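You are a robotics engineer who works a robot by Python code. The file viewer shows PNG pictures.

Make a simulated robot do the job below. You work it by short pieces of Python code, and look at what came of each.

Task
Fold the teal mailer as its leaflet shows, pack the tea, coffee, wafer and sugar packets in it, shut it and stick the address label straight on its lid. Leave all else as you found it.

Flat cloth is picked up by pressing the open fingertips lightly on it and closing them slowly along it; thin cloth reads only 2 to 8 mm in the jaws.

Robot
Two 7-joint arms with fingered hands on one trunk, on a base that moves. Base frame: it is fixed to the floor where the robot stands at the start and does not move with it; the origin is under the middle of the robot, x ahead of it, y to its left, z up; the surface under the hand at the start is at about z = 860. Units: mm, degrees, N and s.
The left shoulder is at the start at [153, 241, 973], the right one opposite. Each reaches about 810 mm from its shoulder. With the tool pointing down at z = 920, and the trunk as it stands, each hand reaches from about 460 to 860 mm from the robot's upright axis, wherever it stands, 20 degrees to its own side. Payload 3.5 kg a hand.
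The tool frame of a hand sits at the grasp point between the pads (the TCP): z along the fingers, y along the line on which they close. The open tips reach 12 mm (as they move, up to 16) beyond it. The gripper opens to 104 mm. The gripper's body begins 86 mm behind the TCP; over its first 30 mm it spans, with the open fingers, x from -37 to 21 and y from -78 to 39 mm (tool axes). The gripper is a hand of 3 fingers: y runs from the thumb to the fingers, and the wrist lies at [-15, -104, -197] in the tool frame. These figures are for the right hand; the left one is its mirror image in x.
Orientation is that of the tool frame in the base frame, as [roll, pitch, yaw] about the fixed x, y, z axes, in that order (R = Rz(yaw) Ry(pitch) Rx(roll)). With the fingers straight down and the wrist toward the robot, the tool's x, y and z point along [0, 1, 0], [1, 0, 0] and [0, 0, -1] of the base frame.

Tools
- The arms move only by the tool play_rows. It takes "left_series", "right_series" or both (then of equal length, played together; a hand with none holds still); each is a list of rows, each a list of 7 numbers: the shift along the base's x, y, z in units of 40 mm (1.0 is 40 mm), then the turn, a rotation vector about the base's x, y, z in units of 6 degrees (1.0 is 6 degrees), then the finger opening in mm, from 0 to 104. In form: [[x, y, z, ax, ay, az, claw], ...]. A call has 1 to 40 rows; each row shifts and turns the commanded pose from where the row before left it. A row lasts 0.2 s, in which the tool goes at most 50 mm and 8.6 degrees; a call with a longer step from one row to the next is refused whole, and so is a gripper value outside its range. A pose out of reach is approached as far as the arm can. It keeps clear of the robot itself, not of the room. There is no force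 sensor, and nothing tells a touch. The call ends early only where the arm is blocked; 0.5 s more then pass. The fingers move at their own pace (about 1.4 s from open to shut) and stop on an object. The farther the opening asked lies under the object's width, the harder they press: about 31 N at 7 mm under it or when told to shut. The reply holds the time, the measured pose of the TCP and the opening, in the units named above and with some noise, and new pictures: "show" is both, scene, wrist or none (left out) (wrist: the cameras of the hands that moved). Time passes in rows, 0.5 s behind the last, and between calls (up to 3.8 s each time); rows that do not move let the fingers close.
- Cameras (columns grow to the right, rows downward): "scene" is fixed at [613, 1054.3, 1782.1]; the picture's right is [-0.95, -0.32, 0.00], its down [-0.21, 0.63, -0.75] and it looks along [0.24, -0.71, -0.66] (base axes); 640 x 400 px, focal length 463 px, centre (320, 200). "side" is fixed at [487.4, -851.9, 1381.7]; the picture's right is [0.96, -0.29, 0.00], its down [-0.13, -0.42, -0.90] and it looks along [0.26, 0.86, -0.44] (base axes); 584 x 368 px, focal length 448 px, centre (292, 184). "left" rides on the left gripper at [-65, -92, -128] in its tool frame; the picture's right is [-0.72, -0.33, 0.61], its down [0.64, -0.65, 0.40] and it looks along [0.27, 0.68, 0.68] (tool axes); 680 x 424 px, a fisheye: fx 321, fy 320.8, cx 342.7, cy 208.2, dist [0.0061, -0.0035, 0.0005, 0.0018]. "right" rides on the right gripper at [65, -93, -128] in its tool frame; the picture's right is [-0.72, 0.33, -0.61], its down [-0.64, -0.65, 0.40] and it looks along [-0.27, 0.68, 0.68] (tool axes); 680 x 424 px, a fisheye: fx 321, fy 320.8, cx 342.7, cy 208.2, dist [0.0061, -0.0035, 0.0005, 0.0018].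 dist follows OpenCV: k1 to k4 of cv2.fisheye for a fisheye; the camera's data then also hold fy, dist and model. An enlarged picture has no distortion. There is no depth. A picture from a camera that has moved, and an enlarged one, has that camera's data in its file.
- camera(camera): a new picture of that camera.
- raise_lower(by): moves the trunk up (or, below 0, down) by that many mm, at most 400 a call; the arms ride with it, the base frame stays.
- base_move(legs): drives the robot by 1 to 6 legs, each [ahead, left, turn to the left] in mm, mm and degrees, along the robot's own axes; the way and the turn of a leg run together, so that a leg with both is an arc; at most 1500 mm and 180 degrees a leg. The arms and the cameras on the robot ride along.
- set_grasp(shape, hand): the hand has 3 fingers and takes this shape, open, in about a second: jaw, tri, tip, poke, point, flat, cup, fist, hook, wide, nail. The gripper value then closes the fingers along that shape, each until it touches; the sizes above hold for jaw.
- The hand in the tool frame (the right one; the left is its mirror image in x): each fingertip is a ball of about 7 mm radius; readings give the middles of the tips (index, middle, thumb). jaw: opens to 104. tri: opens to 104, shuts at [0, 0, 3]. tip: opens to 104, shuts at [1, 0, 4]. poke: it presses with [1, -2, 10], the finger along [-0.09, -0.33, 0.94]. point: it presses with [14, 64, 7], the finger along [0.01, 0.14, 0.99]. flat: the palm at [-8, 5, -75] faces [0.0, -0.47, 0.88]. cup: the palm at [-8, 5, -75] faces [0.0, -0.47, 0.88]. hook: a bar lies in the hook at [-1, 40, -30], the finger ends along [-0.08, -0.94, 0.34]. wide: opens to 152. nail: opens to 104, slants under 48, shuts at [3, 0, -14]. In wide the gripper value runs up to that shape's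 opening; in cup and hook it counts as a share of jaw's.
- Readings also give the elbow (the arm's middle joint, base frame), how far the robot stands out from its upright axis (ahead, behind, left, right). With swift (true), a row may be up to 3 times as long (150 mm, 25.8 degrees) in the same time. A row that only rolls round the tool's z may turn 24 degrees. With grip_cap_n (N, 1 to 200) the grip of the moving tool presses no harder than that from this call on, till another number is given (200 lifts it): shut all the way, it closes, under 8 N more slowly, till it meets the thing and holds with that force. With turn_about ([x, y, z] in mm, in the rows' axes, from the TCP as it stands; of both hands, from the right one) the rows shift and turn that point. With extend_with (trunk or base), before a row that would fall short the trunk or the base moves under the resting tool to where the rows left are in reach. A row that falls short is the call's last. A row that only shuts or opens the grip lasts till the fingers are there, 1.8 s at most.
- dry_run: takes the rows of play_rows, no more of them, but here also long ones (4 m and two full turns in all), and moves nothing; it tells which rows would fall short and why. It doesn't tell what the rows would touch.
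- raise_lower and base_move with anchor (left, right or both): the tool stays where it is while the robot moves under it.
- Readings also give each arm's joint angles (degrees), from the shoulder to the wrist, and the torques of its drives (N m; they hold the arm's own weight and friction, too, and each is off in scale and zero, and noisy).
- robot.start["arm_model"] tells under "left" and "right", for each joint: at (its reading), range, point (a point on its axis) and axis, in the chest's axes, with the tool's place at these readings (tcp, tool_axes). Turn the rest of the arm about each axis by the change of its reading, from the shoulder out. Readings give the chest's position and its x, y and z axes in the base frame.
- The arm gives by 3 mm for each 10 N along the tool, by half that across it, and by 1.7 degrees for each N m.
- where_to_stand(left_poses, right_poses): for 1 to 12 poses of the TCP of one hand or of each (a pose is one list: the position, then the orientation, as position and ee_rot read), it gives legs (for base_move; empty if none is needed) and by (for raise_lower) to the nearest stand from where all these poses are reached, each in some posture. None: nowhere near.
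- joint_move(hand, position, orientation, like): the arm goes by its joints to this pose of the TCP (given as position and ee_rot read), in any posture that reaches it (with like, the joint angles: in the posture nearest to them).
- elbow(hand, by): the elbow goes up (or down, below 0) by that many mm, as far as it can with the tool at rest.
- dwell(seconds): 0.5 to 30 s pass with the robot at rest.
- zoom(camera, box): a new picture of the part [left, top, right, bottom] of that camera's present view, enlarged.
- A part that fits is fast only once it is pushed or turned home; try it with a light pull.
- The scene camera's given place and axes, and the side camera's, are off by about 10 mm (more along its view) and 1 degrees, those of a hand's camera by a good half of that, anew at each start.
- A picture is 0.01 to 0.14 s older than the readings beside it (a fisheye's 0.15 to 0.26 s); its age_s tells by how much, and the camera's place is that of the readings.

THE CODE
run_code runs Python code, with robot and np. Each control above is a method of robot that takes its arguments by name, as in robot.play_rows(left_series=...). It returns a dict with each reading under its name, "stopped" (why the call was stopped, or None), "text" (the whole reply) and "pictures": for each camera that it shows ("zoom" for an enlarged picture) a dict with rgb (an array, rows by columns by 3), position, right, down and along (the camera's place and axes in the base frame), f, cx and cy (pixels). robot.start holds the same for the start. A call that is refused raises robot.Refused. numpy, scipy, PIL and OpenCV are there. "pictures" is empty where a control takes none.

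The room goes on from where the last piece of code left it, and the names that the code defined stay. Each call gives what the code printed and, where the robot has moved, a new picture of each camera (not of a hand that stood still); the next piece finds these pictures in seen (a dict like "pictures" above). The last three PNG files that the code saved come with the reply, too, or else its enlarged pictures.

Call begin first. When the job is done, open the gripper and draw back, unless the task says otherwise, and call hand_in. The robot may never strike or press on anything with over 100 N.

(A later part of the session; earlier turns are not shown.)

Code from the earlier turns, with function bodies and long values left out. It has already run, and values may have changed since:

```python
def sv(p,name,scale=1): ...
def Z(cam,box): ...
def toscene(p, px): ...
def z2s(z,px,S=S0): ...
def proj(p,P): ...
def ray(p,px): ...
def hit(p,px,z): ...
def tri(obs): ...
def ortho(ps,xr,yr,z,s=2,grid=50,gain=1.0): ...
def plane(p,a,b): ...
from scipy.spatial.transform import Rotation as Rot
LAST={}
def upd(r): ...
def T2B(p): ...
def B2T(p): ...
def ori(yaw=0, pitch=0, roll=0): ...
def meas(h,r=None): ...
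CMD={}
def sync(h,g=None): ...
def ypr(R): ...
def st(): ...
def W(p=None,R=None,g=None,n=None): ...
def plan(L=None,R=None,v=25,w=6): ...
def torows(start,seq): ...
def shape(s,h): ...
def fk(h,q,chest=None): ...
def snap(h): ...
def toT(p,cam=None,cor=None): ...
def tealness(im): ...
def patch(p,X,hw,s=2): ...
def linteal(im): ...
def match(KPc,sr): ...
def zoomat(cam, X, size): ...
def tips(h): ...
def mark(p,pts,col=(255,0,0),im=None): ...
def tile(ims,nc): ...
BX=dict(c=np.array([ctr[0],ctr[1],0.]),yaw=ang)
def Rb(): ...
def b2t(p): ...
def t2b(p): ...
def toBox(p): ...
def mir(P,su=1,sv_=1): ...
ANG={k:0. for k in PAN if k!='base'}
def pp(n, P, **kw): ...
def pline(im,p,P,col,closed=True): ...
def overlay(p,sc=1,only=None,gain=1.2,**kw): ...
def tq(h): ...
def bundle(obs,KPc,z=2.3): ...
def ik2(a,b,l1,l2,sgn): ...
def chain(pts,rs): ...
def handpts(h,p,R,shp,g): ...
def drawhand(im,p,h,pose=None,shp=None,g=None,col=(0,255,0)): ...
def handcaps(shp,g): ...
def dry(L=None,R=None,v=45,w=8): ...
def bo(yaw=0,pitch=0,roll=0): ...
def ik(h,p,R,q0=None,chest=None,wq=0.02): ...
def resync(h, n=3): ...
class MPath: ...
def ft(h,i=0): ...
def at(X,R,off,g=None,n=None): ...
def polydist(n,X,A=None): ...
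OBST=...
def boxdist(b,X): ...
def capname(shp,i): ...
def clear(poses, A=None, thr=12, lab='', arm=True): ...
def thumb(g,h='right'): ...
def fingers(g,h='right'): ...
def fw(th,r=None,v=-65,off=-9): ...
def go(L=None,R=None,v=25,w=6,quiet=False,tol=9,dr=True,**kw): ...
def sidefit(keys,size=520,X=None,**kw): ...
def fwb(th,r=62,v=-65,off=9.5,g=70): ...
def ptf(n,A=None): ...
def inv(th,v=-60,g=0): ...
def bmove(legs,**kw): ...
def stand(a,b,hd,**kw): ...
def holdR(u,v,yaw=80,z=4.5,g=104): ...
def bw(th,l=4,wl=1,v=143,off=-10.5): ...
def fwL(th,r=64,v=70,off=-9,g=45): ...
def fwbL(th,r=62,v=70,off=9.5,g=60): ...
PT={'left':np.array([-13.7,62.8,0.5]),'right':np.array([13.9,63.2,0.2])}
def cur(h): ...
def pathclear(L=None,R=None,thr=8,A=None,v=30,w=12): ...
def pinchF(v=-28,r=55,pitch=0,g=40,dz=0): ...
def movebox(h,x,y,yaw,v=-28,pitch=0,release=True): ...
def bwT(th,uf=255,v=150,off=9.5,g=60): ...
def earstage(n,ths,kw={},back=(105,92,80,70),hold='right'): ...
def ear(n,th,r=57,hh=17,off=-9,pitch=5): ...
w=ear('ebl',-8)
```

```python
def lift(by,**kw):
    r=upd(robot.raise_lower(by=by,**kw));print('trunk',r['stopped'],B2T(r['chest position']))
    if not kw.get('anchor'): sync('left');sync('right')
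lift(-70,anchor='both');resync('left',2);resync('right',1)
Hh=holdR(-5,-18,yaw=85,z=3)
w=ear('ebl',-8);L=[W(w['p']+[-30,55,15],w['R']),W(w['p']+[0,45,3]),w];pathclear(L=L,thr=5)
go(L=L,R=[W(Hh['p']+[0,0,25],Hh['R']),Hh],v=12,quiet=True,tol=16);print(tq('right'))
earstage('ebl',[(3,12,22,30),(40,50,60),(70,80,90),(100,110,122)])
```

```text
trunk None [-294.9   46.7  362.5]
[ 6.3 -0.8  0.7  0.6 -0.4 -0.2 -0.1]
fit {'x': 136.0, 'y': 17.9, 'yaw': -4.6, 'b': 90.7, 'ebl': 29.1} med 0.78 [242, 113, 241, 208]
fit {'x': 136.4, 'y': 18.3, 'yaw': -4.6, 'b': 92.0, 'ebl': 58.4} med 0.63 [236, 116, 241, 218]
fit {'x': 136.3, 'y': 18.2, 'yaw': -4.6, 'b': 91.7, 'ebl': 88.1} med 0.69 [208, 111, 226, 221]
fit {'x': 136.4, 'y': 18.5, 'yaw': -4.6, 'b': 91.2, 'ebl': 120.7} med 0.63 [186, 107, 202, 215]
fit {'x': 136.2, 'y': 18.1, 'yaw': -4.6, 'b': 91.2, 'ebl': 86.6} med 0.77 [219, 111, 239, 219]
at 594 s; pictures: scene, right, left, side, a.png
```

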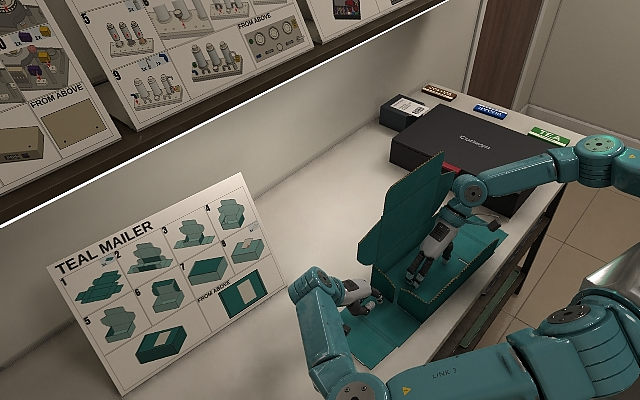

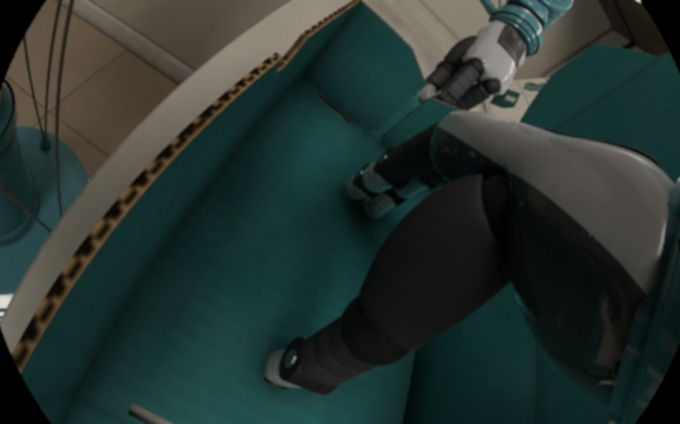

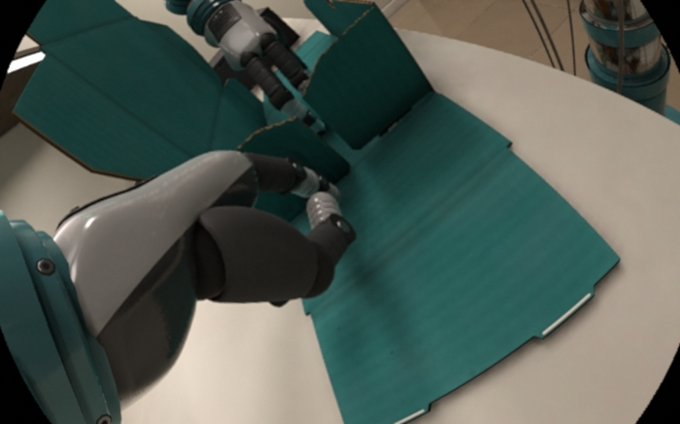

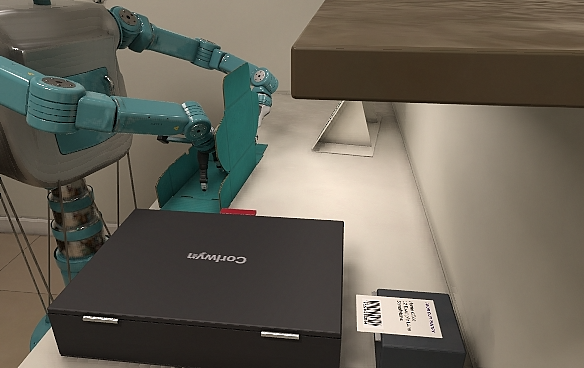

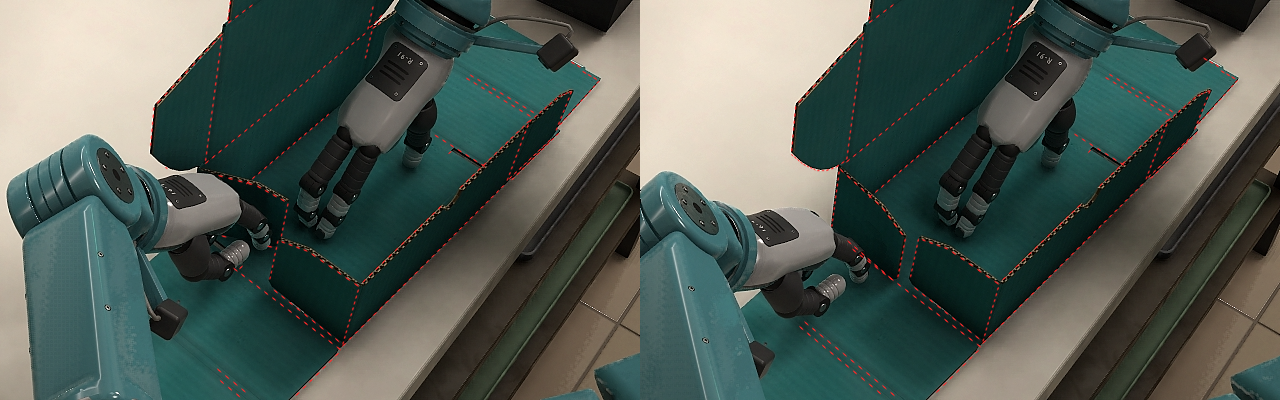

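```python
earstage('ebl',[(85,100,110,119)])
def holdL(u,v,yaw=-85,z=3,g=104): return W(b2t([u,v,z]),bo(yaw),g)
L=[W(CMD['left'][0]+[-15,50,20]),W(CMD['left'][0]+[-50,40,130])];R=[W(CMD['right'][0]+[0,0,40]),W(b2t([-25,-130,135]))]
pathclear(L,R,thr=6)
go(L=L,R=R,v=16,quiet=True,tol=16)
shape('jaw','left');shape('point','right')
go(L=W(b2t([-20,130,135]),bo(-85),104),R=W(b2t([-70,-200,135]),bo(55,5)),v=20,quiet=True)
stand(-345,-5,12,anchor='both');resync('left',2);resync('right',1);st();print(LAST['right_fingertips'])
Hh=holdL(-5,15)
for n in('efr','ebr'):
  QS={}
  for th in(-8,0,30,60,120):
    w=ear(n,th);clear({'right':(w['p'],w['R'],'point',0),'left':(Hh['p']+[0,0,12],Hh['R'],'jaw',104)},{'efr':88,n:max(th,0)},lab=n+str(th),thr=20 if th<=0 else 1)
```

```text
fit {'x': 136.2, 'y': 18.3, 'yaw': -4.6, 'b': 91.2, 'ebl': 118.6} med 0.68 [180, 112, 209, 216]
fit {'x': 136.7, 'y': 18.0, 'yaw': -4.7, 'b': 91.0, 'ebl': 90.1} med 0.54 [219, 115, 241, 219]
base None [-344.4  -11.4] 7.3 chest [-303.1   -2.8  359.6]
L [125.5 153.1 134.9] ypr [-88.7   0.1   0.1] gap 102.5 jaw | err [0.1 0.  0. ] 0.0deg | q [ 71  33 -56  90  95 -82 -46]
R [  52.4 -170.9  137.3] ypr [51.4  5.2  0.2] gap 96.1 point | err [0. 0. 0.] 0.0deg | q [ 109   81 -112  142   68  -42   24]
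[[13.1, 61.8, 0.0], [-9.7, -6.0, -57.4], [18.2, 29.9, -26.9]]
efr-8 R IK e=0 q=[86, 84, -122, 140, 24, -28, 43] | R-efr:I1=17,I2=12,I3=9 | R-sr:I3=13 | R-table:I2=19,I3=6 | L-base:I2=14,I3=1,M2=14,M3=1,T2=18,T3=3 | L-table:I2=17,I3=4,M2=17,M3=4,T3=5
efr0 R IK e=0 q=[87, 84, -122, 139, 27, -27, 41] | R-efr:I1=10,I2=4,I3=2 | R-sr:I3=7 | R-tr:I3=19 | R-table:I2=20,I3=6 | L-base:I2=14,I3=1,M2=14,M3=1,T2=18,T3=3 | L-table:I2=17,I3=4,M2=17,M3=4,T3=5
efr30 
efr60 
efr120 hands I3/I2=35
ebr-8 R-ebr:I1=15,I2=10,I3=8,T3=16 | R-sr:I3=11 | R-table:I3=8 | R-case:pa=10,pa=15,fore=14 | R-knob:pa=5,pa=10,fore=14 | L-base:I2=14,I3=1,M2=14,M3=1,T2=18,T3=3 | L-table:I2=17,I3=4,M2=17,M3=4,T3=5
ebr0 R-ebr:I1=8,I2=2,I3=0,T3=13 | R-sr:I2=19,I3=6 | R-tr:I3=18 | R-table:I3=8 | R-case:pa=9,pa=14,fore=14 | R-knob:pa=4,pa=9,fore=14 | L-base:I2=14,I3=1,M2=14,M3=1,T2=18,T3=3 | L-table:I2=17,I3=4,M2=17,M3=4,T3=5
ebr30 
ebr60 
ebr120 hands I3/M2=36
at 620 s; pictures: scene, right, left, side, a.png
```

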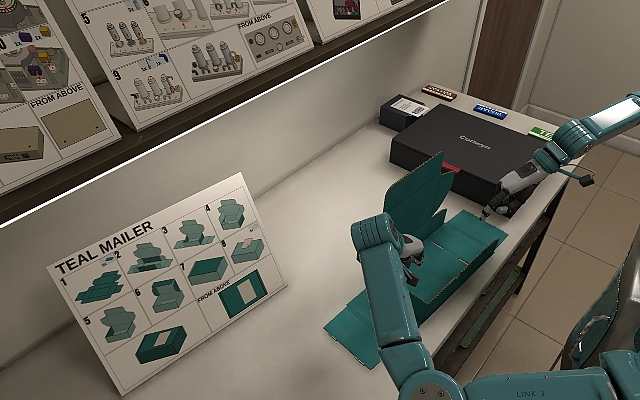

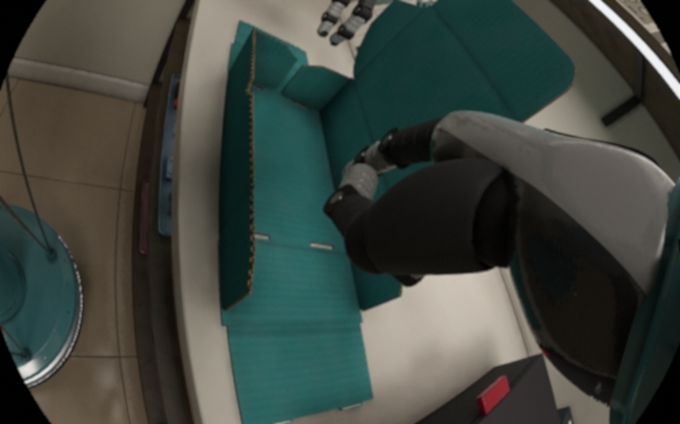

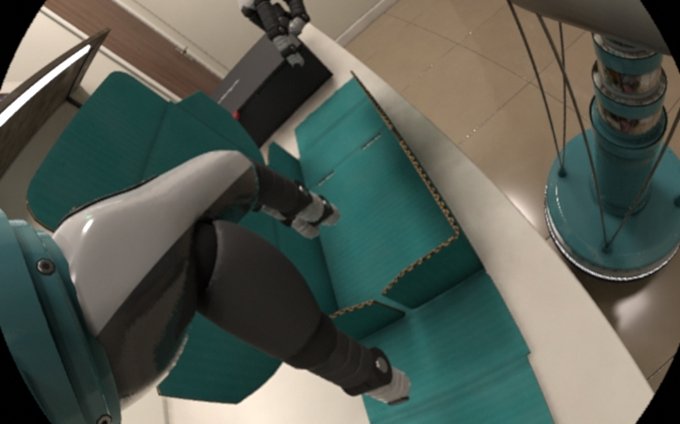

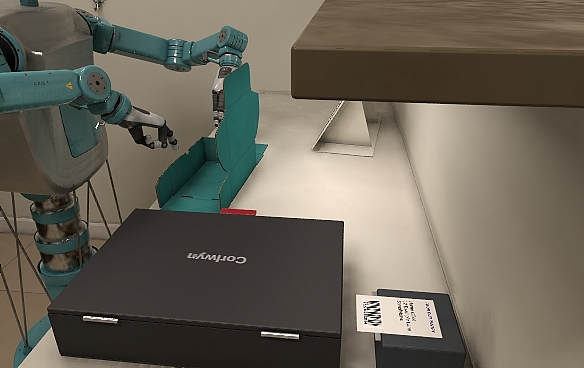

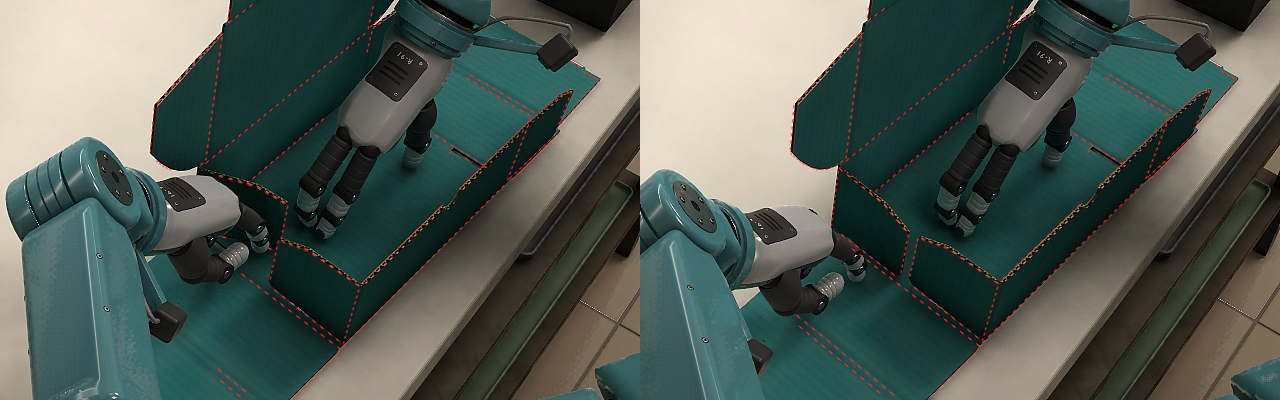

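```python
z1=zoomat('scene',[250,-330,60],600);pl=toT(snap('left'));pr=toT(snap('right'))
sv(tile([mark(z1,[[474,-315.5,90],[50,-326,90],[225,-298,95],[320,-298,95],[50,-326,0]]),mark(pr,[[474,-315.5,90],[50,-326,90],[225,-298,95],[320,-298,95]]),mark(pl,[[474,-315.5,90],[50,-326,90],[225,-298,95],[320,-298,95],[50,-326,0]])],2),'a.png')
```

```text
at 620 s; pictures: a.png
```

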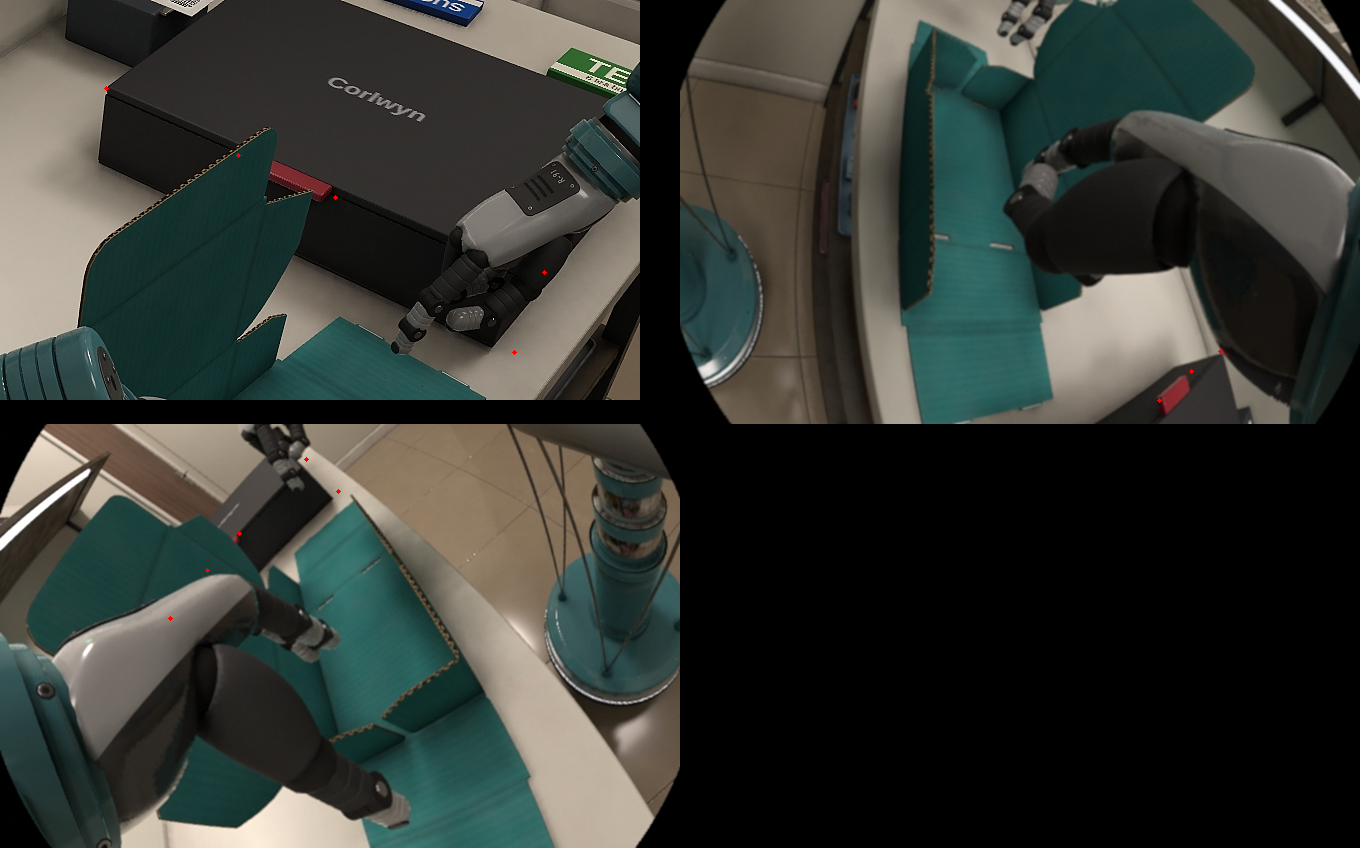

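```python
print('front-left bottom',hit(z1,(491,347),0),hit(pl,(332,75),0),'back-left bottom',hit(z1,(99,163),0))
print('knob front outer top',tri([(z1,(322,196)),(pr,(479,398))]),'top back-left',tri([(z1,(106,89)),(pr,(541,354))]))
OBST['case']=(np.array([68,-620,0.]),np.array([478,-316,91.]));OBST['knob']=(np.array([232,-320,70.]),np.array([312,-300,90.]))
CASE=OBST['case']
def ear(n,th,r=57,hh=17,off=-9):
    s=1 if n[2]=='l' else -1;h='left' if s>0 else 'right';su=-1 if n[1]=='f' else 1
    yaw=np.interp(th,[0,90],[60,85]) if su<0 else 90;roll=0 if su<0 else np.interp(th,[0,60],[12,0])
    pitch=np.interp(th,[10,70],[-8,5]) if su>0 else 0
    R=Rb()*Rot.from_euler('y',roll,degrees=True)*ori(-s*yaw,pitch)
    return at(pp(n,[su*(76+hh),s*(114+r),off],**{n:th}),R,PT[h])
for n in('efr','ebr'):
  QS={}
  for th in(-8,0,15,30,45,60,90,120):
    w=ear(n,th);clear({'right':(w['p'],w['R'],'point',0)},{'efr':88,n:max(th,0)},lab=n+str(th),thr=16 if n=='ebr' else 2)
```

```text
front-left bottom [  67.6 -319.3    0. ] [  69.1 -319.     0. ] back-left bottom [ 474.3 -318.5    0. ]
knob front outer top (array([ 236.6, -299.5,   89.8]), [0.11608722046824209, 0.11608722046826564]) top back-left (array([ 476.3, -319.9,   87.8]), [1.5090316396942642, 1.5090316396942265])
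efr-8 R IK e=0 q=[93, 82, -123, 138, 44, -32, 26]
efr0 R-efr:I3=1
efr15 
efr30 
efr45 
efr60 
efr90 
efr120 
ebr-8 R-ebr:I1=15,I2=10,I3=8,T3=14 | R-sr:I3=12 | R-table:I3=9
ebr0 R-ebr:I1=7,I2=2,I3=0,T3=8 | R-sr:I3=7 | R-table:I3=8
ebr15 R-ebr:I1=9,I2=4,I3=2,T3=12 | R-sr:I3=5 | R-tr:I3=16 | R-table:I3=8
ebr30 R-ebr:I1=11,I2=6,I3=3 | R-sr:I3=5 | R-table:I3=8
ebr45 R-ebr:I1=14,I2=8,I3=3 | R-sr:I3=4 | R-table:I3=7
ebr60 R-ebr:I2=9,I3=4 | R-sr:I3=4 | R-table:I3=7
ebr90 R-base:I3=7 | R-ebr:I2=11,I3=4 | R-sr:I3=3 | R-table:I3=6
ebr120 R-base:I3=4 | R-efr:T3=16 | R-ebr:I2=9,I3=3 | R-sr:I3=14 | R-wr:M1=13,pa=9,pa=2 | R-table:I3=6
at 620 s; pictures: none, as the robot has not moved
```

```python
lift(35,anchor='both');resync('left',2);resync('right',1)
Hh=holdL(-5,15)
w=ear('efr',-9)
L=[W(Hh['p']+[0,0,125],Hh['R']),W(Hh['p']+[0,0,30])];R=[W(w['p']+[0,-20,90],w['R']),W(w['p']+[0,0,10])]
pathclear(L,R,thr=8)
go(L=L,R=R,v=18,quiet=True);resync('left',1);resync('right',1)
go(L=Hh,R=w,v=7,quiet=True,tol=16);print(tq('left'))
earstage('efr',[(3,12,22,30),(40,50,60),(70,80,90),(100,110,121)])
earstage('efr',[(85,100,110,118)])
```

```text
trunk None [-311.2   -3.2  393.8]
0 R IK e=0 q=[104, 81, -117, 139, 61, -38, 23]
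1 R IK e=0 q=[104, 84, -118, 140, 63, -38, 18]
2 R IK e=0 q=[103, 87, -119, 141, 65, -39, 13]
3 R IK e=0 q=[102, 90, -120, 141, 67, -39, 7]
4 R IK e=0 q=[100, 88, -122, 140, 61, -36, 12]
5 R IK e=0 q=[96, 84, -123, 138, 53, -33, 18] | R-efr:I3=7
6 R-efr:I3=8
[ 7.1 -0.1  0.4  1.  -0.9 -0.1 -0.1]
fit {'x': 136.7, 'y': 17.3, 'yaw': -4.9, 'f': 91.4, 'efr': 31.0} med 0.57 [166, 101, 232, 238]
fit {'x': 136.7, 'y': 17.1, 'yaw': -4.9, 'f': 91.9, 'efr': 60.0} med 0.62 [158, 120, 237, 203]
fit {'x': 137.1, 'y': 17.2, 'yaw': -4.8, 'f': 91.3, 'efr': 88.9} med 0.62 [153, 135, 234, 179]
fit {'x': 136.9, 'y': 16.9, 'yaw': -4.8, 'f': 89.9, 'efr': 121.3} med 0.78 [139, 124, 229, 176]
fit {'x': 136.9, 'y': 17.3, 'yaw': -4.8, 'f': 89.4, 'efr': 85.6} med 0.72 [121, 121, 234, 196]
fit {'x': 137.0, 'y': 17.1, 'yaw': -4.8, 'f': 88.9, 'efr': 117.5} med 0.77 [139, 117, 228, 177]
fit {'x': 136.9, 'y': 16.9, 'yaw': -4.8, 'f': 89.2, 'efr': 88.4} med 0.75 [135, 122, 237, 197]
at 659 s; pictures: scene, right, left, side, a.png
```

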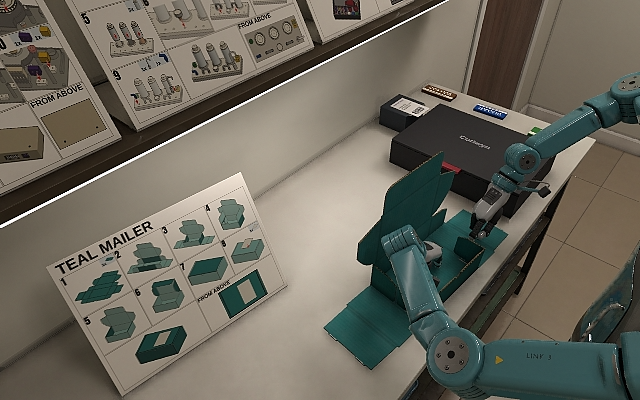

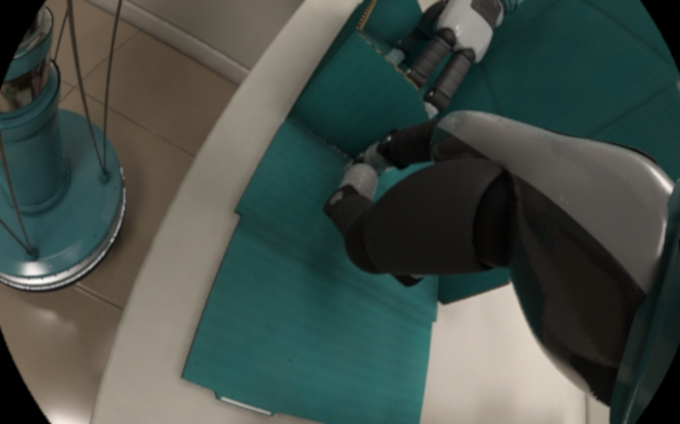

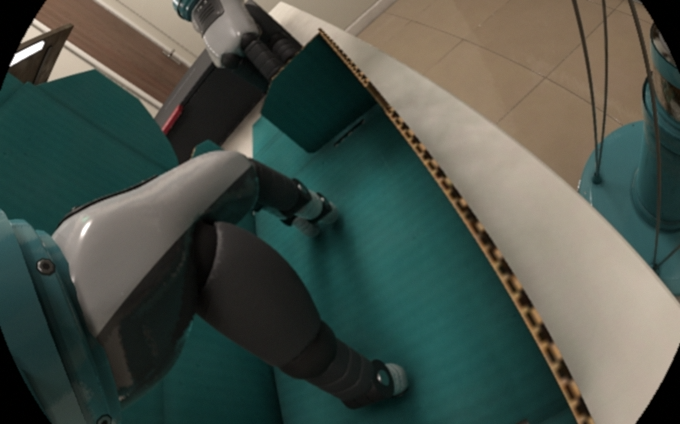

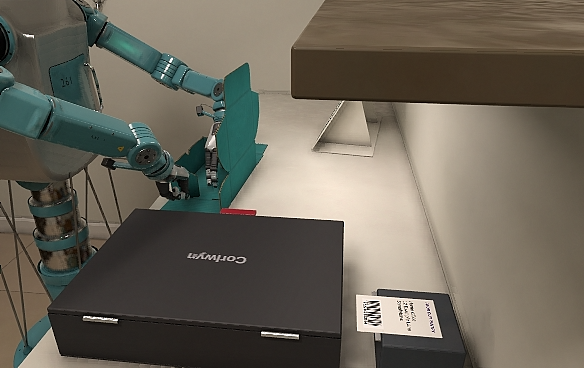

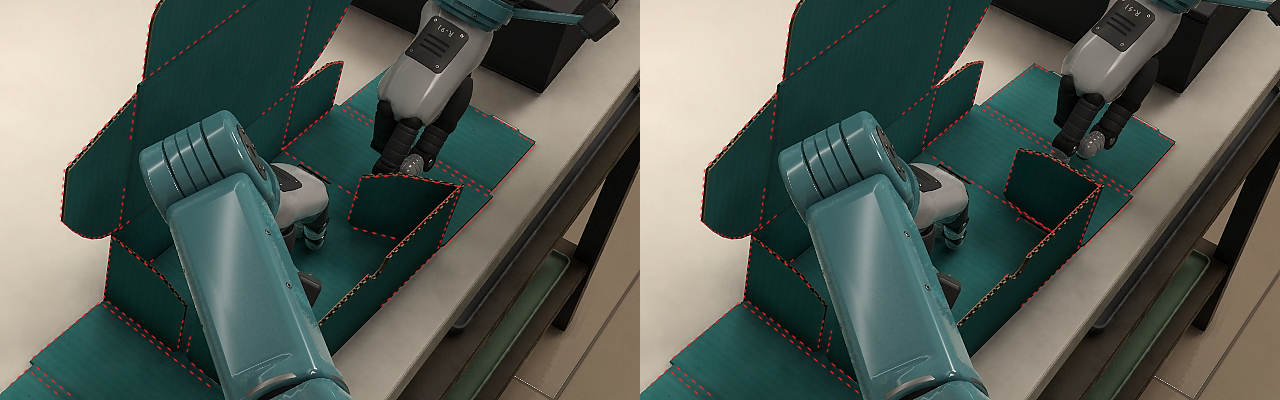

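```python
Rw=Rb()*Rot.from_euler('y',12,degrees=True)*ori(90,-15)
R=[at(b2t([0,-175,35]),bo(90,-12),PT['right']),at(b2t([50,-206,30]),Rw,PT['right']),at(b2t([96,-206,25]),Rw,PT['right']),ear('ebr',-9)]
pathclear(R=R,thr=12,v=14);dry(R=R+[ear('ebr',30)])
```

```text
0 L-base:I3=1,M3=1,T3=-1 | L-table:I3=3,M3=3,T3=2 | R-sr:I3=9 | R-table:I3=12
1 L-base:I3=1,M3=1,T3=-1 | L-table:I3=3,M3=3,T3=2
2 L-base:I3=1,M3=1,T3=-1 | L-table:I3=3,M3=3,T3=2
3 L-base:I3=1,M3=1,T3=-1 | L-table:I3=3,M3=3,T3=2
4 L-base:I3=1,M3=1,T3=-1 | L-table:I3=3,M3=3,T3=2
5 L-base:I3=1,M3=1,T3=-1 | L-table:I3=3,M3=3,T3=2
6 L-base:I3=1,M3=1,T3=-1 | L-table:I3=3,M3=3,T3=2
7 L-base:I3=1,M3=1,T3=-1 | L-table:I3=3,M3=3,T3=2
8 L-base:I3=1,M3=1,T3=-1 | L-table:I3=3,M3=3,T3=2
9 L-base:I3=1,M3=1,T3=-1 | L-table:I3=3,M3=3,T3=2
10 L-base:I3=1,M3=1,T3=-1 | L-table:I3=3,M3=3,T3=2
11 L-base:I3=1,M3=1,T3=-1 | L-table:I3=3,M3=3,T3=2
12 L-base:I3=1,M3=1,T3=-1 | L-table:I3=3,M3=3,T3=2
13 L-base:I3=1,M3=1,T3=-1 | L-table:I3=3,M3=3,T3=2
14 L-base:I3=1,M3=1,T3=-1 | L-table:I3=3,M3=3,T3=2
15 L-base:I3=1,M3=1,T3=-1 | L-table:I3=3,M3=3,T3=2 | R-ebr:I3=10 | R-table:I3=11
16 L-base:I3=1,M3=1,T3=-1 | L-table:I3=3,M3=3,T3=2 | R-ebr:I2=11,I3=9 | R-table:I3=9
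every row is in reach
right fingertips at the last pose, as now bent (base frame): [[578.0, 82.0, 879.0], [574.0, 9.0, 937.0], [563.0, 55.0, 908.0]]
at 661 s; pictures: scene, side
```

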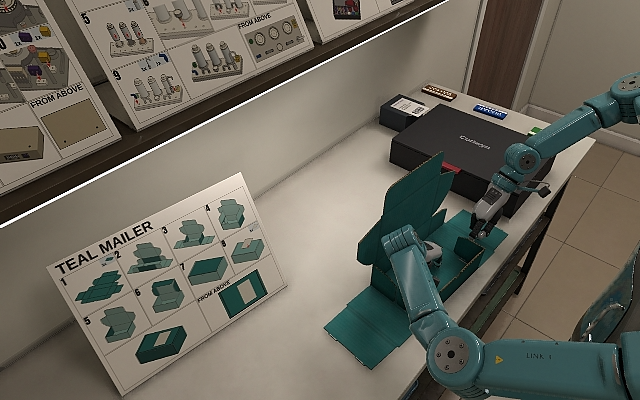

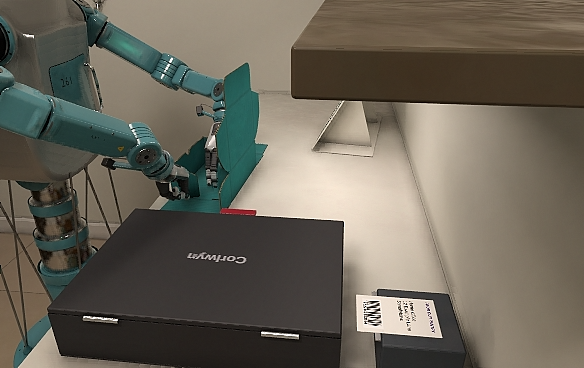

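```python
def pathclear(L=None,R=None,thr=8,A=None,v=25,w=12):
    import io,contextlib
    seq=plan(L,R,v,w);N=len(next(iter(seq.values())));QS.clear()
    for i in range(N):
        poses={h:(seq[h][i][0],seq[h][i][1],LAST[h+'_shape'],seq[h][i][2]) if h in seq else cur(h) for h in('left','right')}
        f=io.StringIO()
        with contextlib.redirect_stdout(f): clear(poses,A,thr=thr)
        s=[x for x in f.getvalue().strip().split(' | ') if x and(x.startswith('hands') or any(x.startswith(h[0].upper()) for h in seq))]
        if s: print(i,' | '.join(s))
go(R=R,v=12,quiet=True)
earstage('ebr',[(3,12,22,30),(40,50,60),(70,80,90),(100,110,121)])
earstage('ebr',[(85,100,110,119)])
```

```text
fit {'x': 137.1, 'y': 16.8, 'yaw': -4.9, 'b': 91.9, 'ebr': 30.2} med 0.71 [149, 149, 239, 123]
fit {'x': 137.0, 'y': 17.2, 'yaw': -4.8, 'b': 91.9, 'ebr': 59.5} med 0.65 [140, 139, 237, 159]
fit {'x': 137.1, 'y': 17.2, 'yaw': -4.7, 'b': 91.9, 'ebr': 88.2} med 0.57 [130, 140, 230, 163]
fit {'x': 137.3, 'y': 17.0, 'yaw': -4.8, 'b': 91.5, 'ebr': 121.9} med 0.53 [114, 115, 219, 156]
fit {'x': 137.0, 'y': 17.3, 'yaw': -4.8, 'b': 91.5, 'ebr': 87.4} med 0.79 [133, 134, 234, 161]
fit {'x': 137.0, 'y': 17.5, 'yaw': -4.9, 'b': 91.7, 'ebr': 121.0} med 0.78 [122, 116, 223, 159]
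fit {'x': 137.3, 'y': 16.9, 'yaw': -4.7, 'b': 91.3, 'ebr': 89.8} med 0.56 [117, 138, 231, 162]
at 696 s; pictures: scene, right, side, a.png
```

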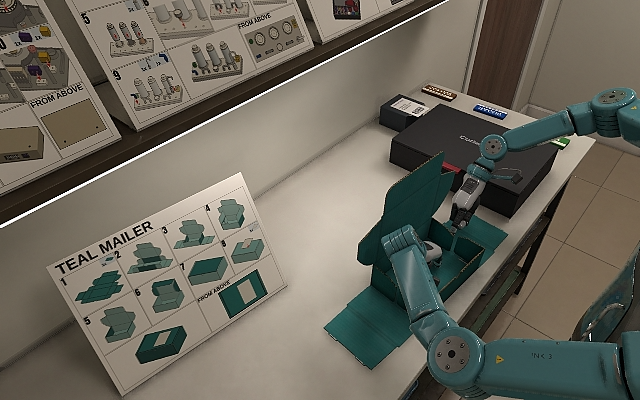

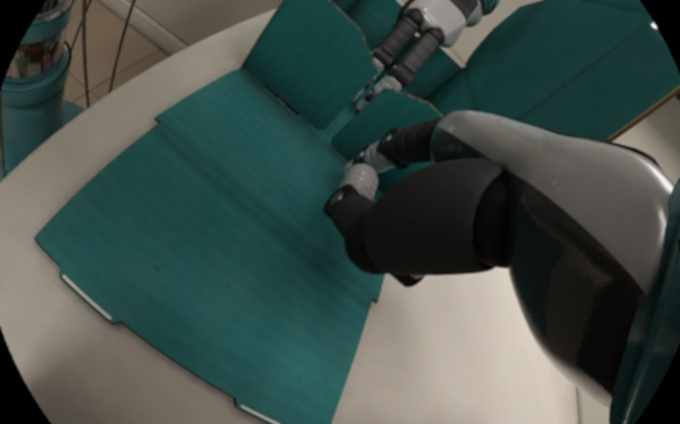

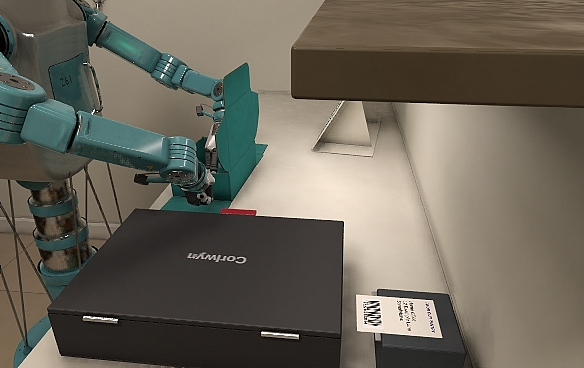

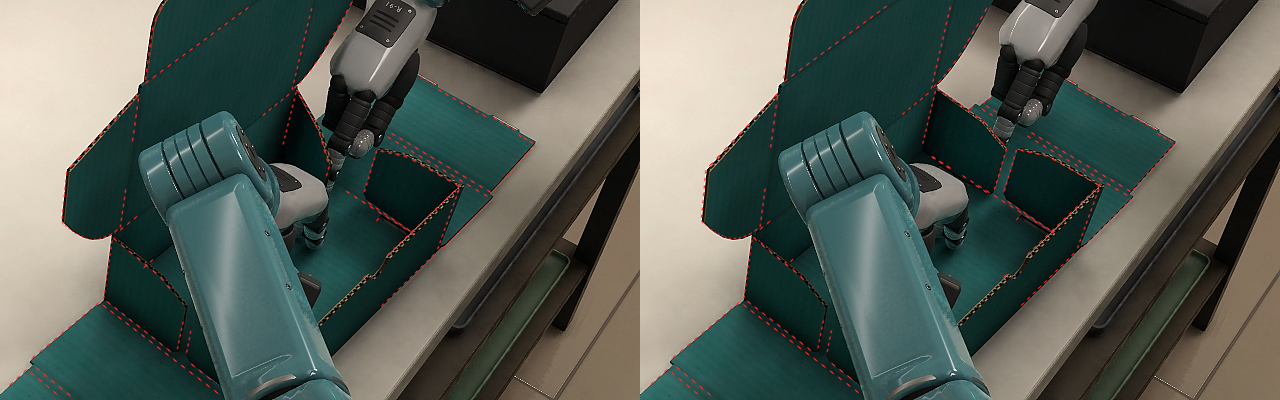

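```python
def wingpush(th,s=-1): return at(pp('wr' if s<0 else 'wl',[240,140*s,9],b=th,l=0),bo(-s*35,20),PT['right' if s<0 else 'left'])
R=[W(CMD['right'][0]+[-15,-35,20]),W(CMD['right'][0]+[-45,-35,120]),wingpush(100)]
pathclear(R=R,thr=10)
go(R=R,v=18,quiet=True);resync('right',2)
go(R=[wingpush(93),wingpush(88)],v=5,quiet=True);go(R=wingpush(100),v=10,quiet=True)
ANG['b']=88.5;ps=look(X=b2t([30,0,100]),size=650);fit(ps,['b','l','f','efl','efr','ebl','ebr'],radii=(10,6,3));sv(tile([overlay(p) for p in ps[2:]],2),'a.png')
```

```text
fit {'x': 136.7, 'y': 17.1, 'yaw': -4.7, 'b': 87.3, 'l': 0.2, 'f': 89.2, 'efl': 90.1, 'efr': 87.3, 'ebl': 89.1, 'ebr': 89.7} med 0.57 [115, 257, 291, 272]
at 709 s; pictures: scene, right, side, a.png
```

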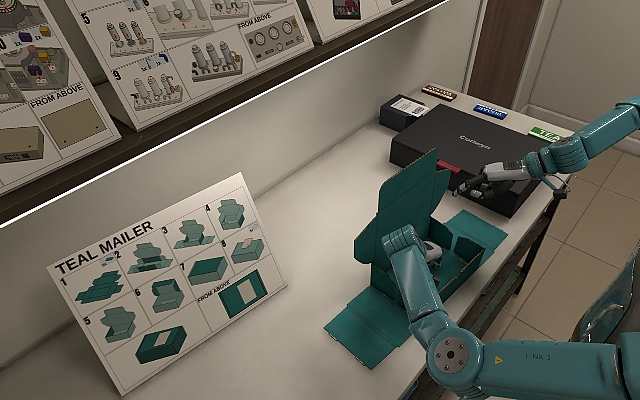

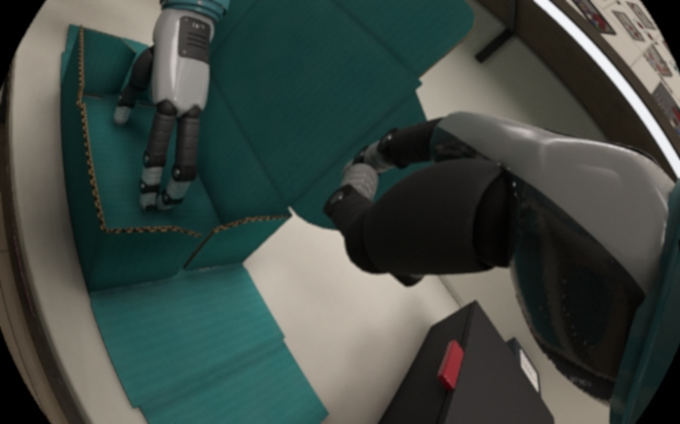

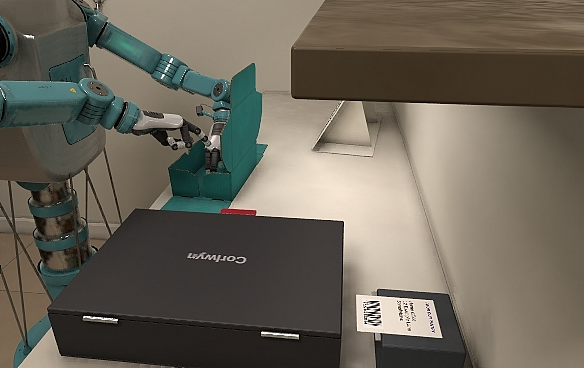

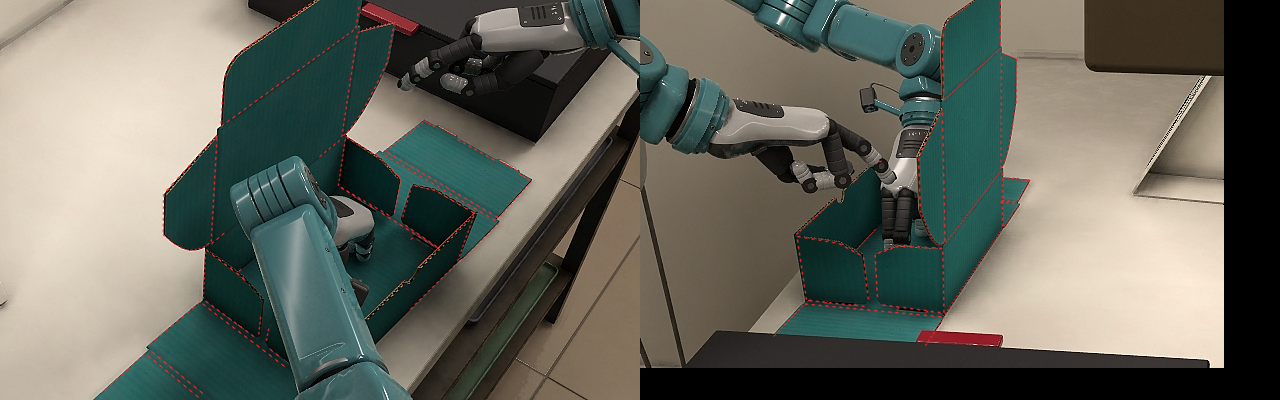

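```python
L=[W(CMD['left'][0]+[0,0,40]),W(CMD['left'][0]+[-10,20,130]),W([130,270,140],ori(-20,-5))];R=[None,W([120,-225,150],ori(15,-5))]
pathclear(L,R,thr=8)
go(L=L,R=R,v=18,quiet=True,tol=16)
shape('point','left')
lift(35);stand(-440,20,0)
oR=PT['right'];oL=PT['left'];RR=ori(10,-5);RL=ori(-10,-5)
XL=b2t([88,228,0]);XR=b2t([88,-228,0])
L=[at(XL+[0,0,120],RL,oL),at(XL+[0,0,20],RL,oL)];R=[at(XR+[0,0,120],RR,oR),at(XR+[0,0,20],RR,oR)]
pathclear(L,R,thr=12)
go(L=L,R=R,v=20,quiet=True);resync('left',2);resync('right',1)
ps=look(X=b2t([30,0,60]),size=750);fit(ps,['b'],radii=(10,6,3))
# table edge
im=ortho(ps[2],(-40,60),(-280,-100),0,s=4,grid=10);im2=ortho(ps[3],(-40,60),(100,280),0,s=4,grid=10);sv(tile([im,im2],2),'a.png')
```

```text
trunk None [-319.    -6.2  429.3]
base None [-444.    26.2] -0.1 chest [-414.2   25.   430.4]
10 L-il:I3=11 | L-table:I3=10 | R-ir:I3=11 | R-table:I3=10
fit {'x': 137.1, 'y': 17.2, 'yaw': -4.6, 'b': 87.4} med 0.53 [104, 86, 293, 242]
at 726 s; pictures: scene, right, left, side, a.png
```

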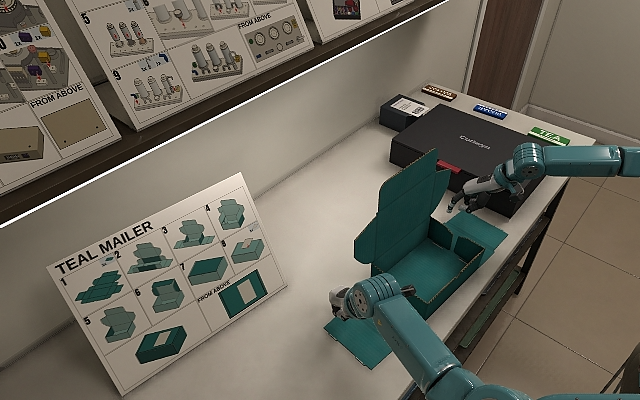

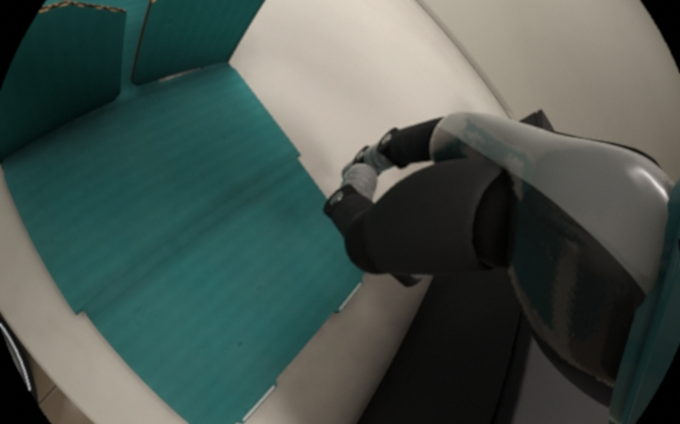

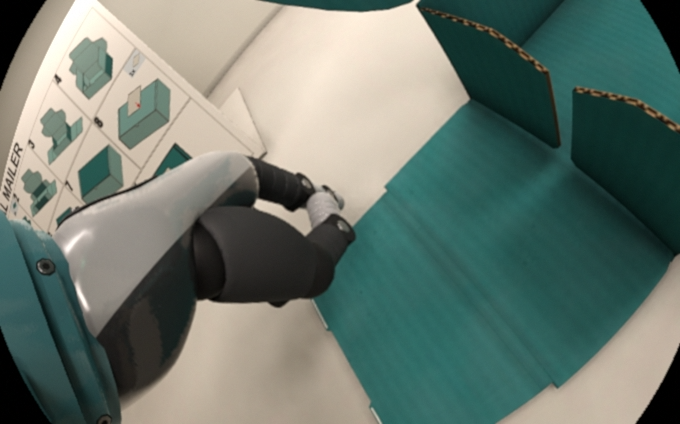

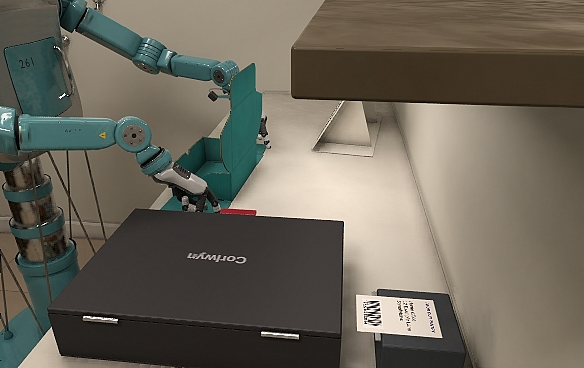

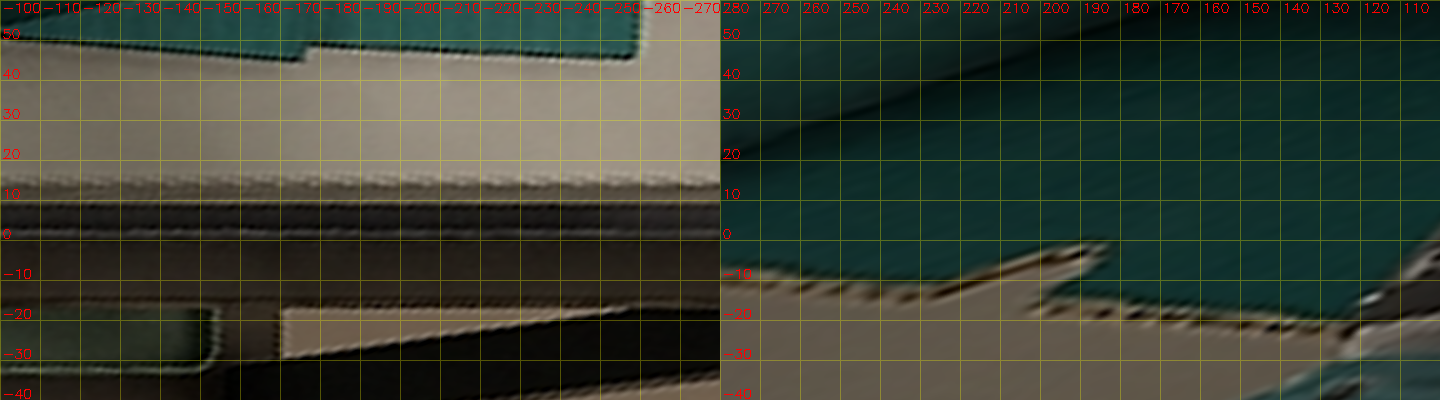

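```python
OBST['table']=(np.array([13,-900,-40.]),np.array([690,900,0.]))
XL=b2t([88,228,0]);XR=b2t([88,-228,0])
go(L=at(XL+[0,0,5.5],RL,oL),R=at(XR+[0,0,5.5],RR,oR),v=5,quiet=True);print(tips('left')[0],tips('right')[0])
BX.update(c=np.array([61,20,0.]),yaw=0)
XL=b2t([72.3+5.5,228,5.5]);XR=b2t([72.3+5.5,-228,5.5])
go(L=at(XL,RL,oL),R=at(XR,RR,oR),v=4,quiet=True);print(tips('left')[0],tips('right')[0])
go(L=[at(XL+[8,0,3],RL,oL),at(XL+[8,15,130],RL,oL)],R=[at(XR+[8,0,3],RR,oR),at(XR+[8,-15,130],RR,oR)],v=15)
ps=look(X=b2t([0,0,60]),size=750);fit(ps,['b','f']);sv(tile([overlay(p) for p in ps[2:]],2),'a.png')
```

```text
[243.9 239.7   6.7] [ 208.4 -216.6    6. ]
[136.6 252.2   7.7] [ 135.8 -209.9    5.7]
L [ 86.9 289.8 142.4] ypr [-10.2  -5.   -0.2] gap 0.0 point | err [-0.7  2.5  0.9] 0.3deg | q [ 48  47 -42 102  48 -78  28]
R [  86.  -248.3  139.8] ypr [10.1 -5.1 -0.1] gap 0.0 point | err [-1.2 -0.7 -1.4] 0.2deg | q [ 60  54 -60 102  54 -69  35]
fit {'x': 60.0, 'y': 19.4, 'yaw': -0.4, 'b': 88.6, 'f': 89.5} med 0.61 [196, 178, 251, 259]
at 736 s; pictures: scene, right, left, side, a.png
```

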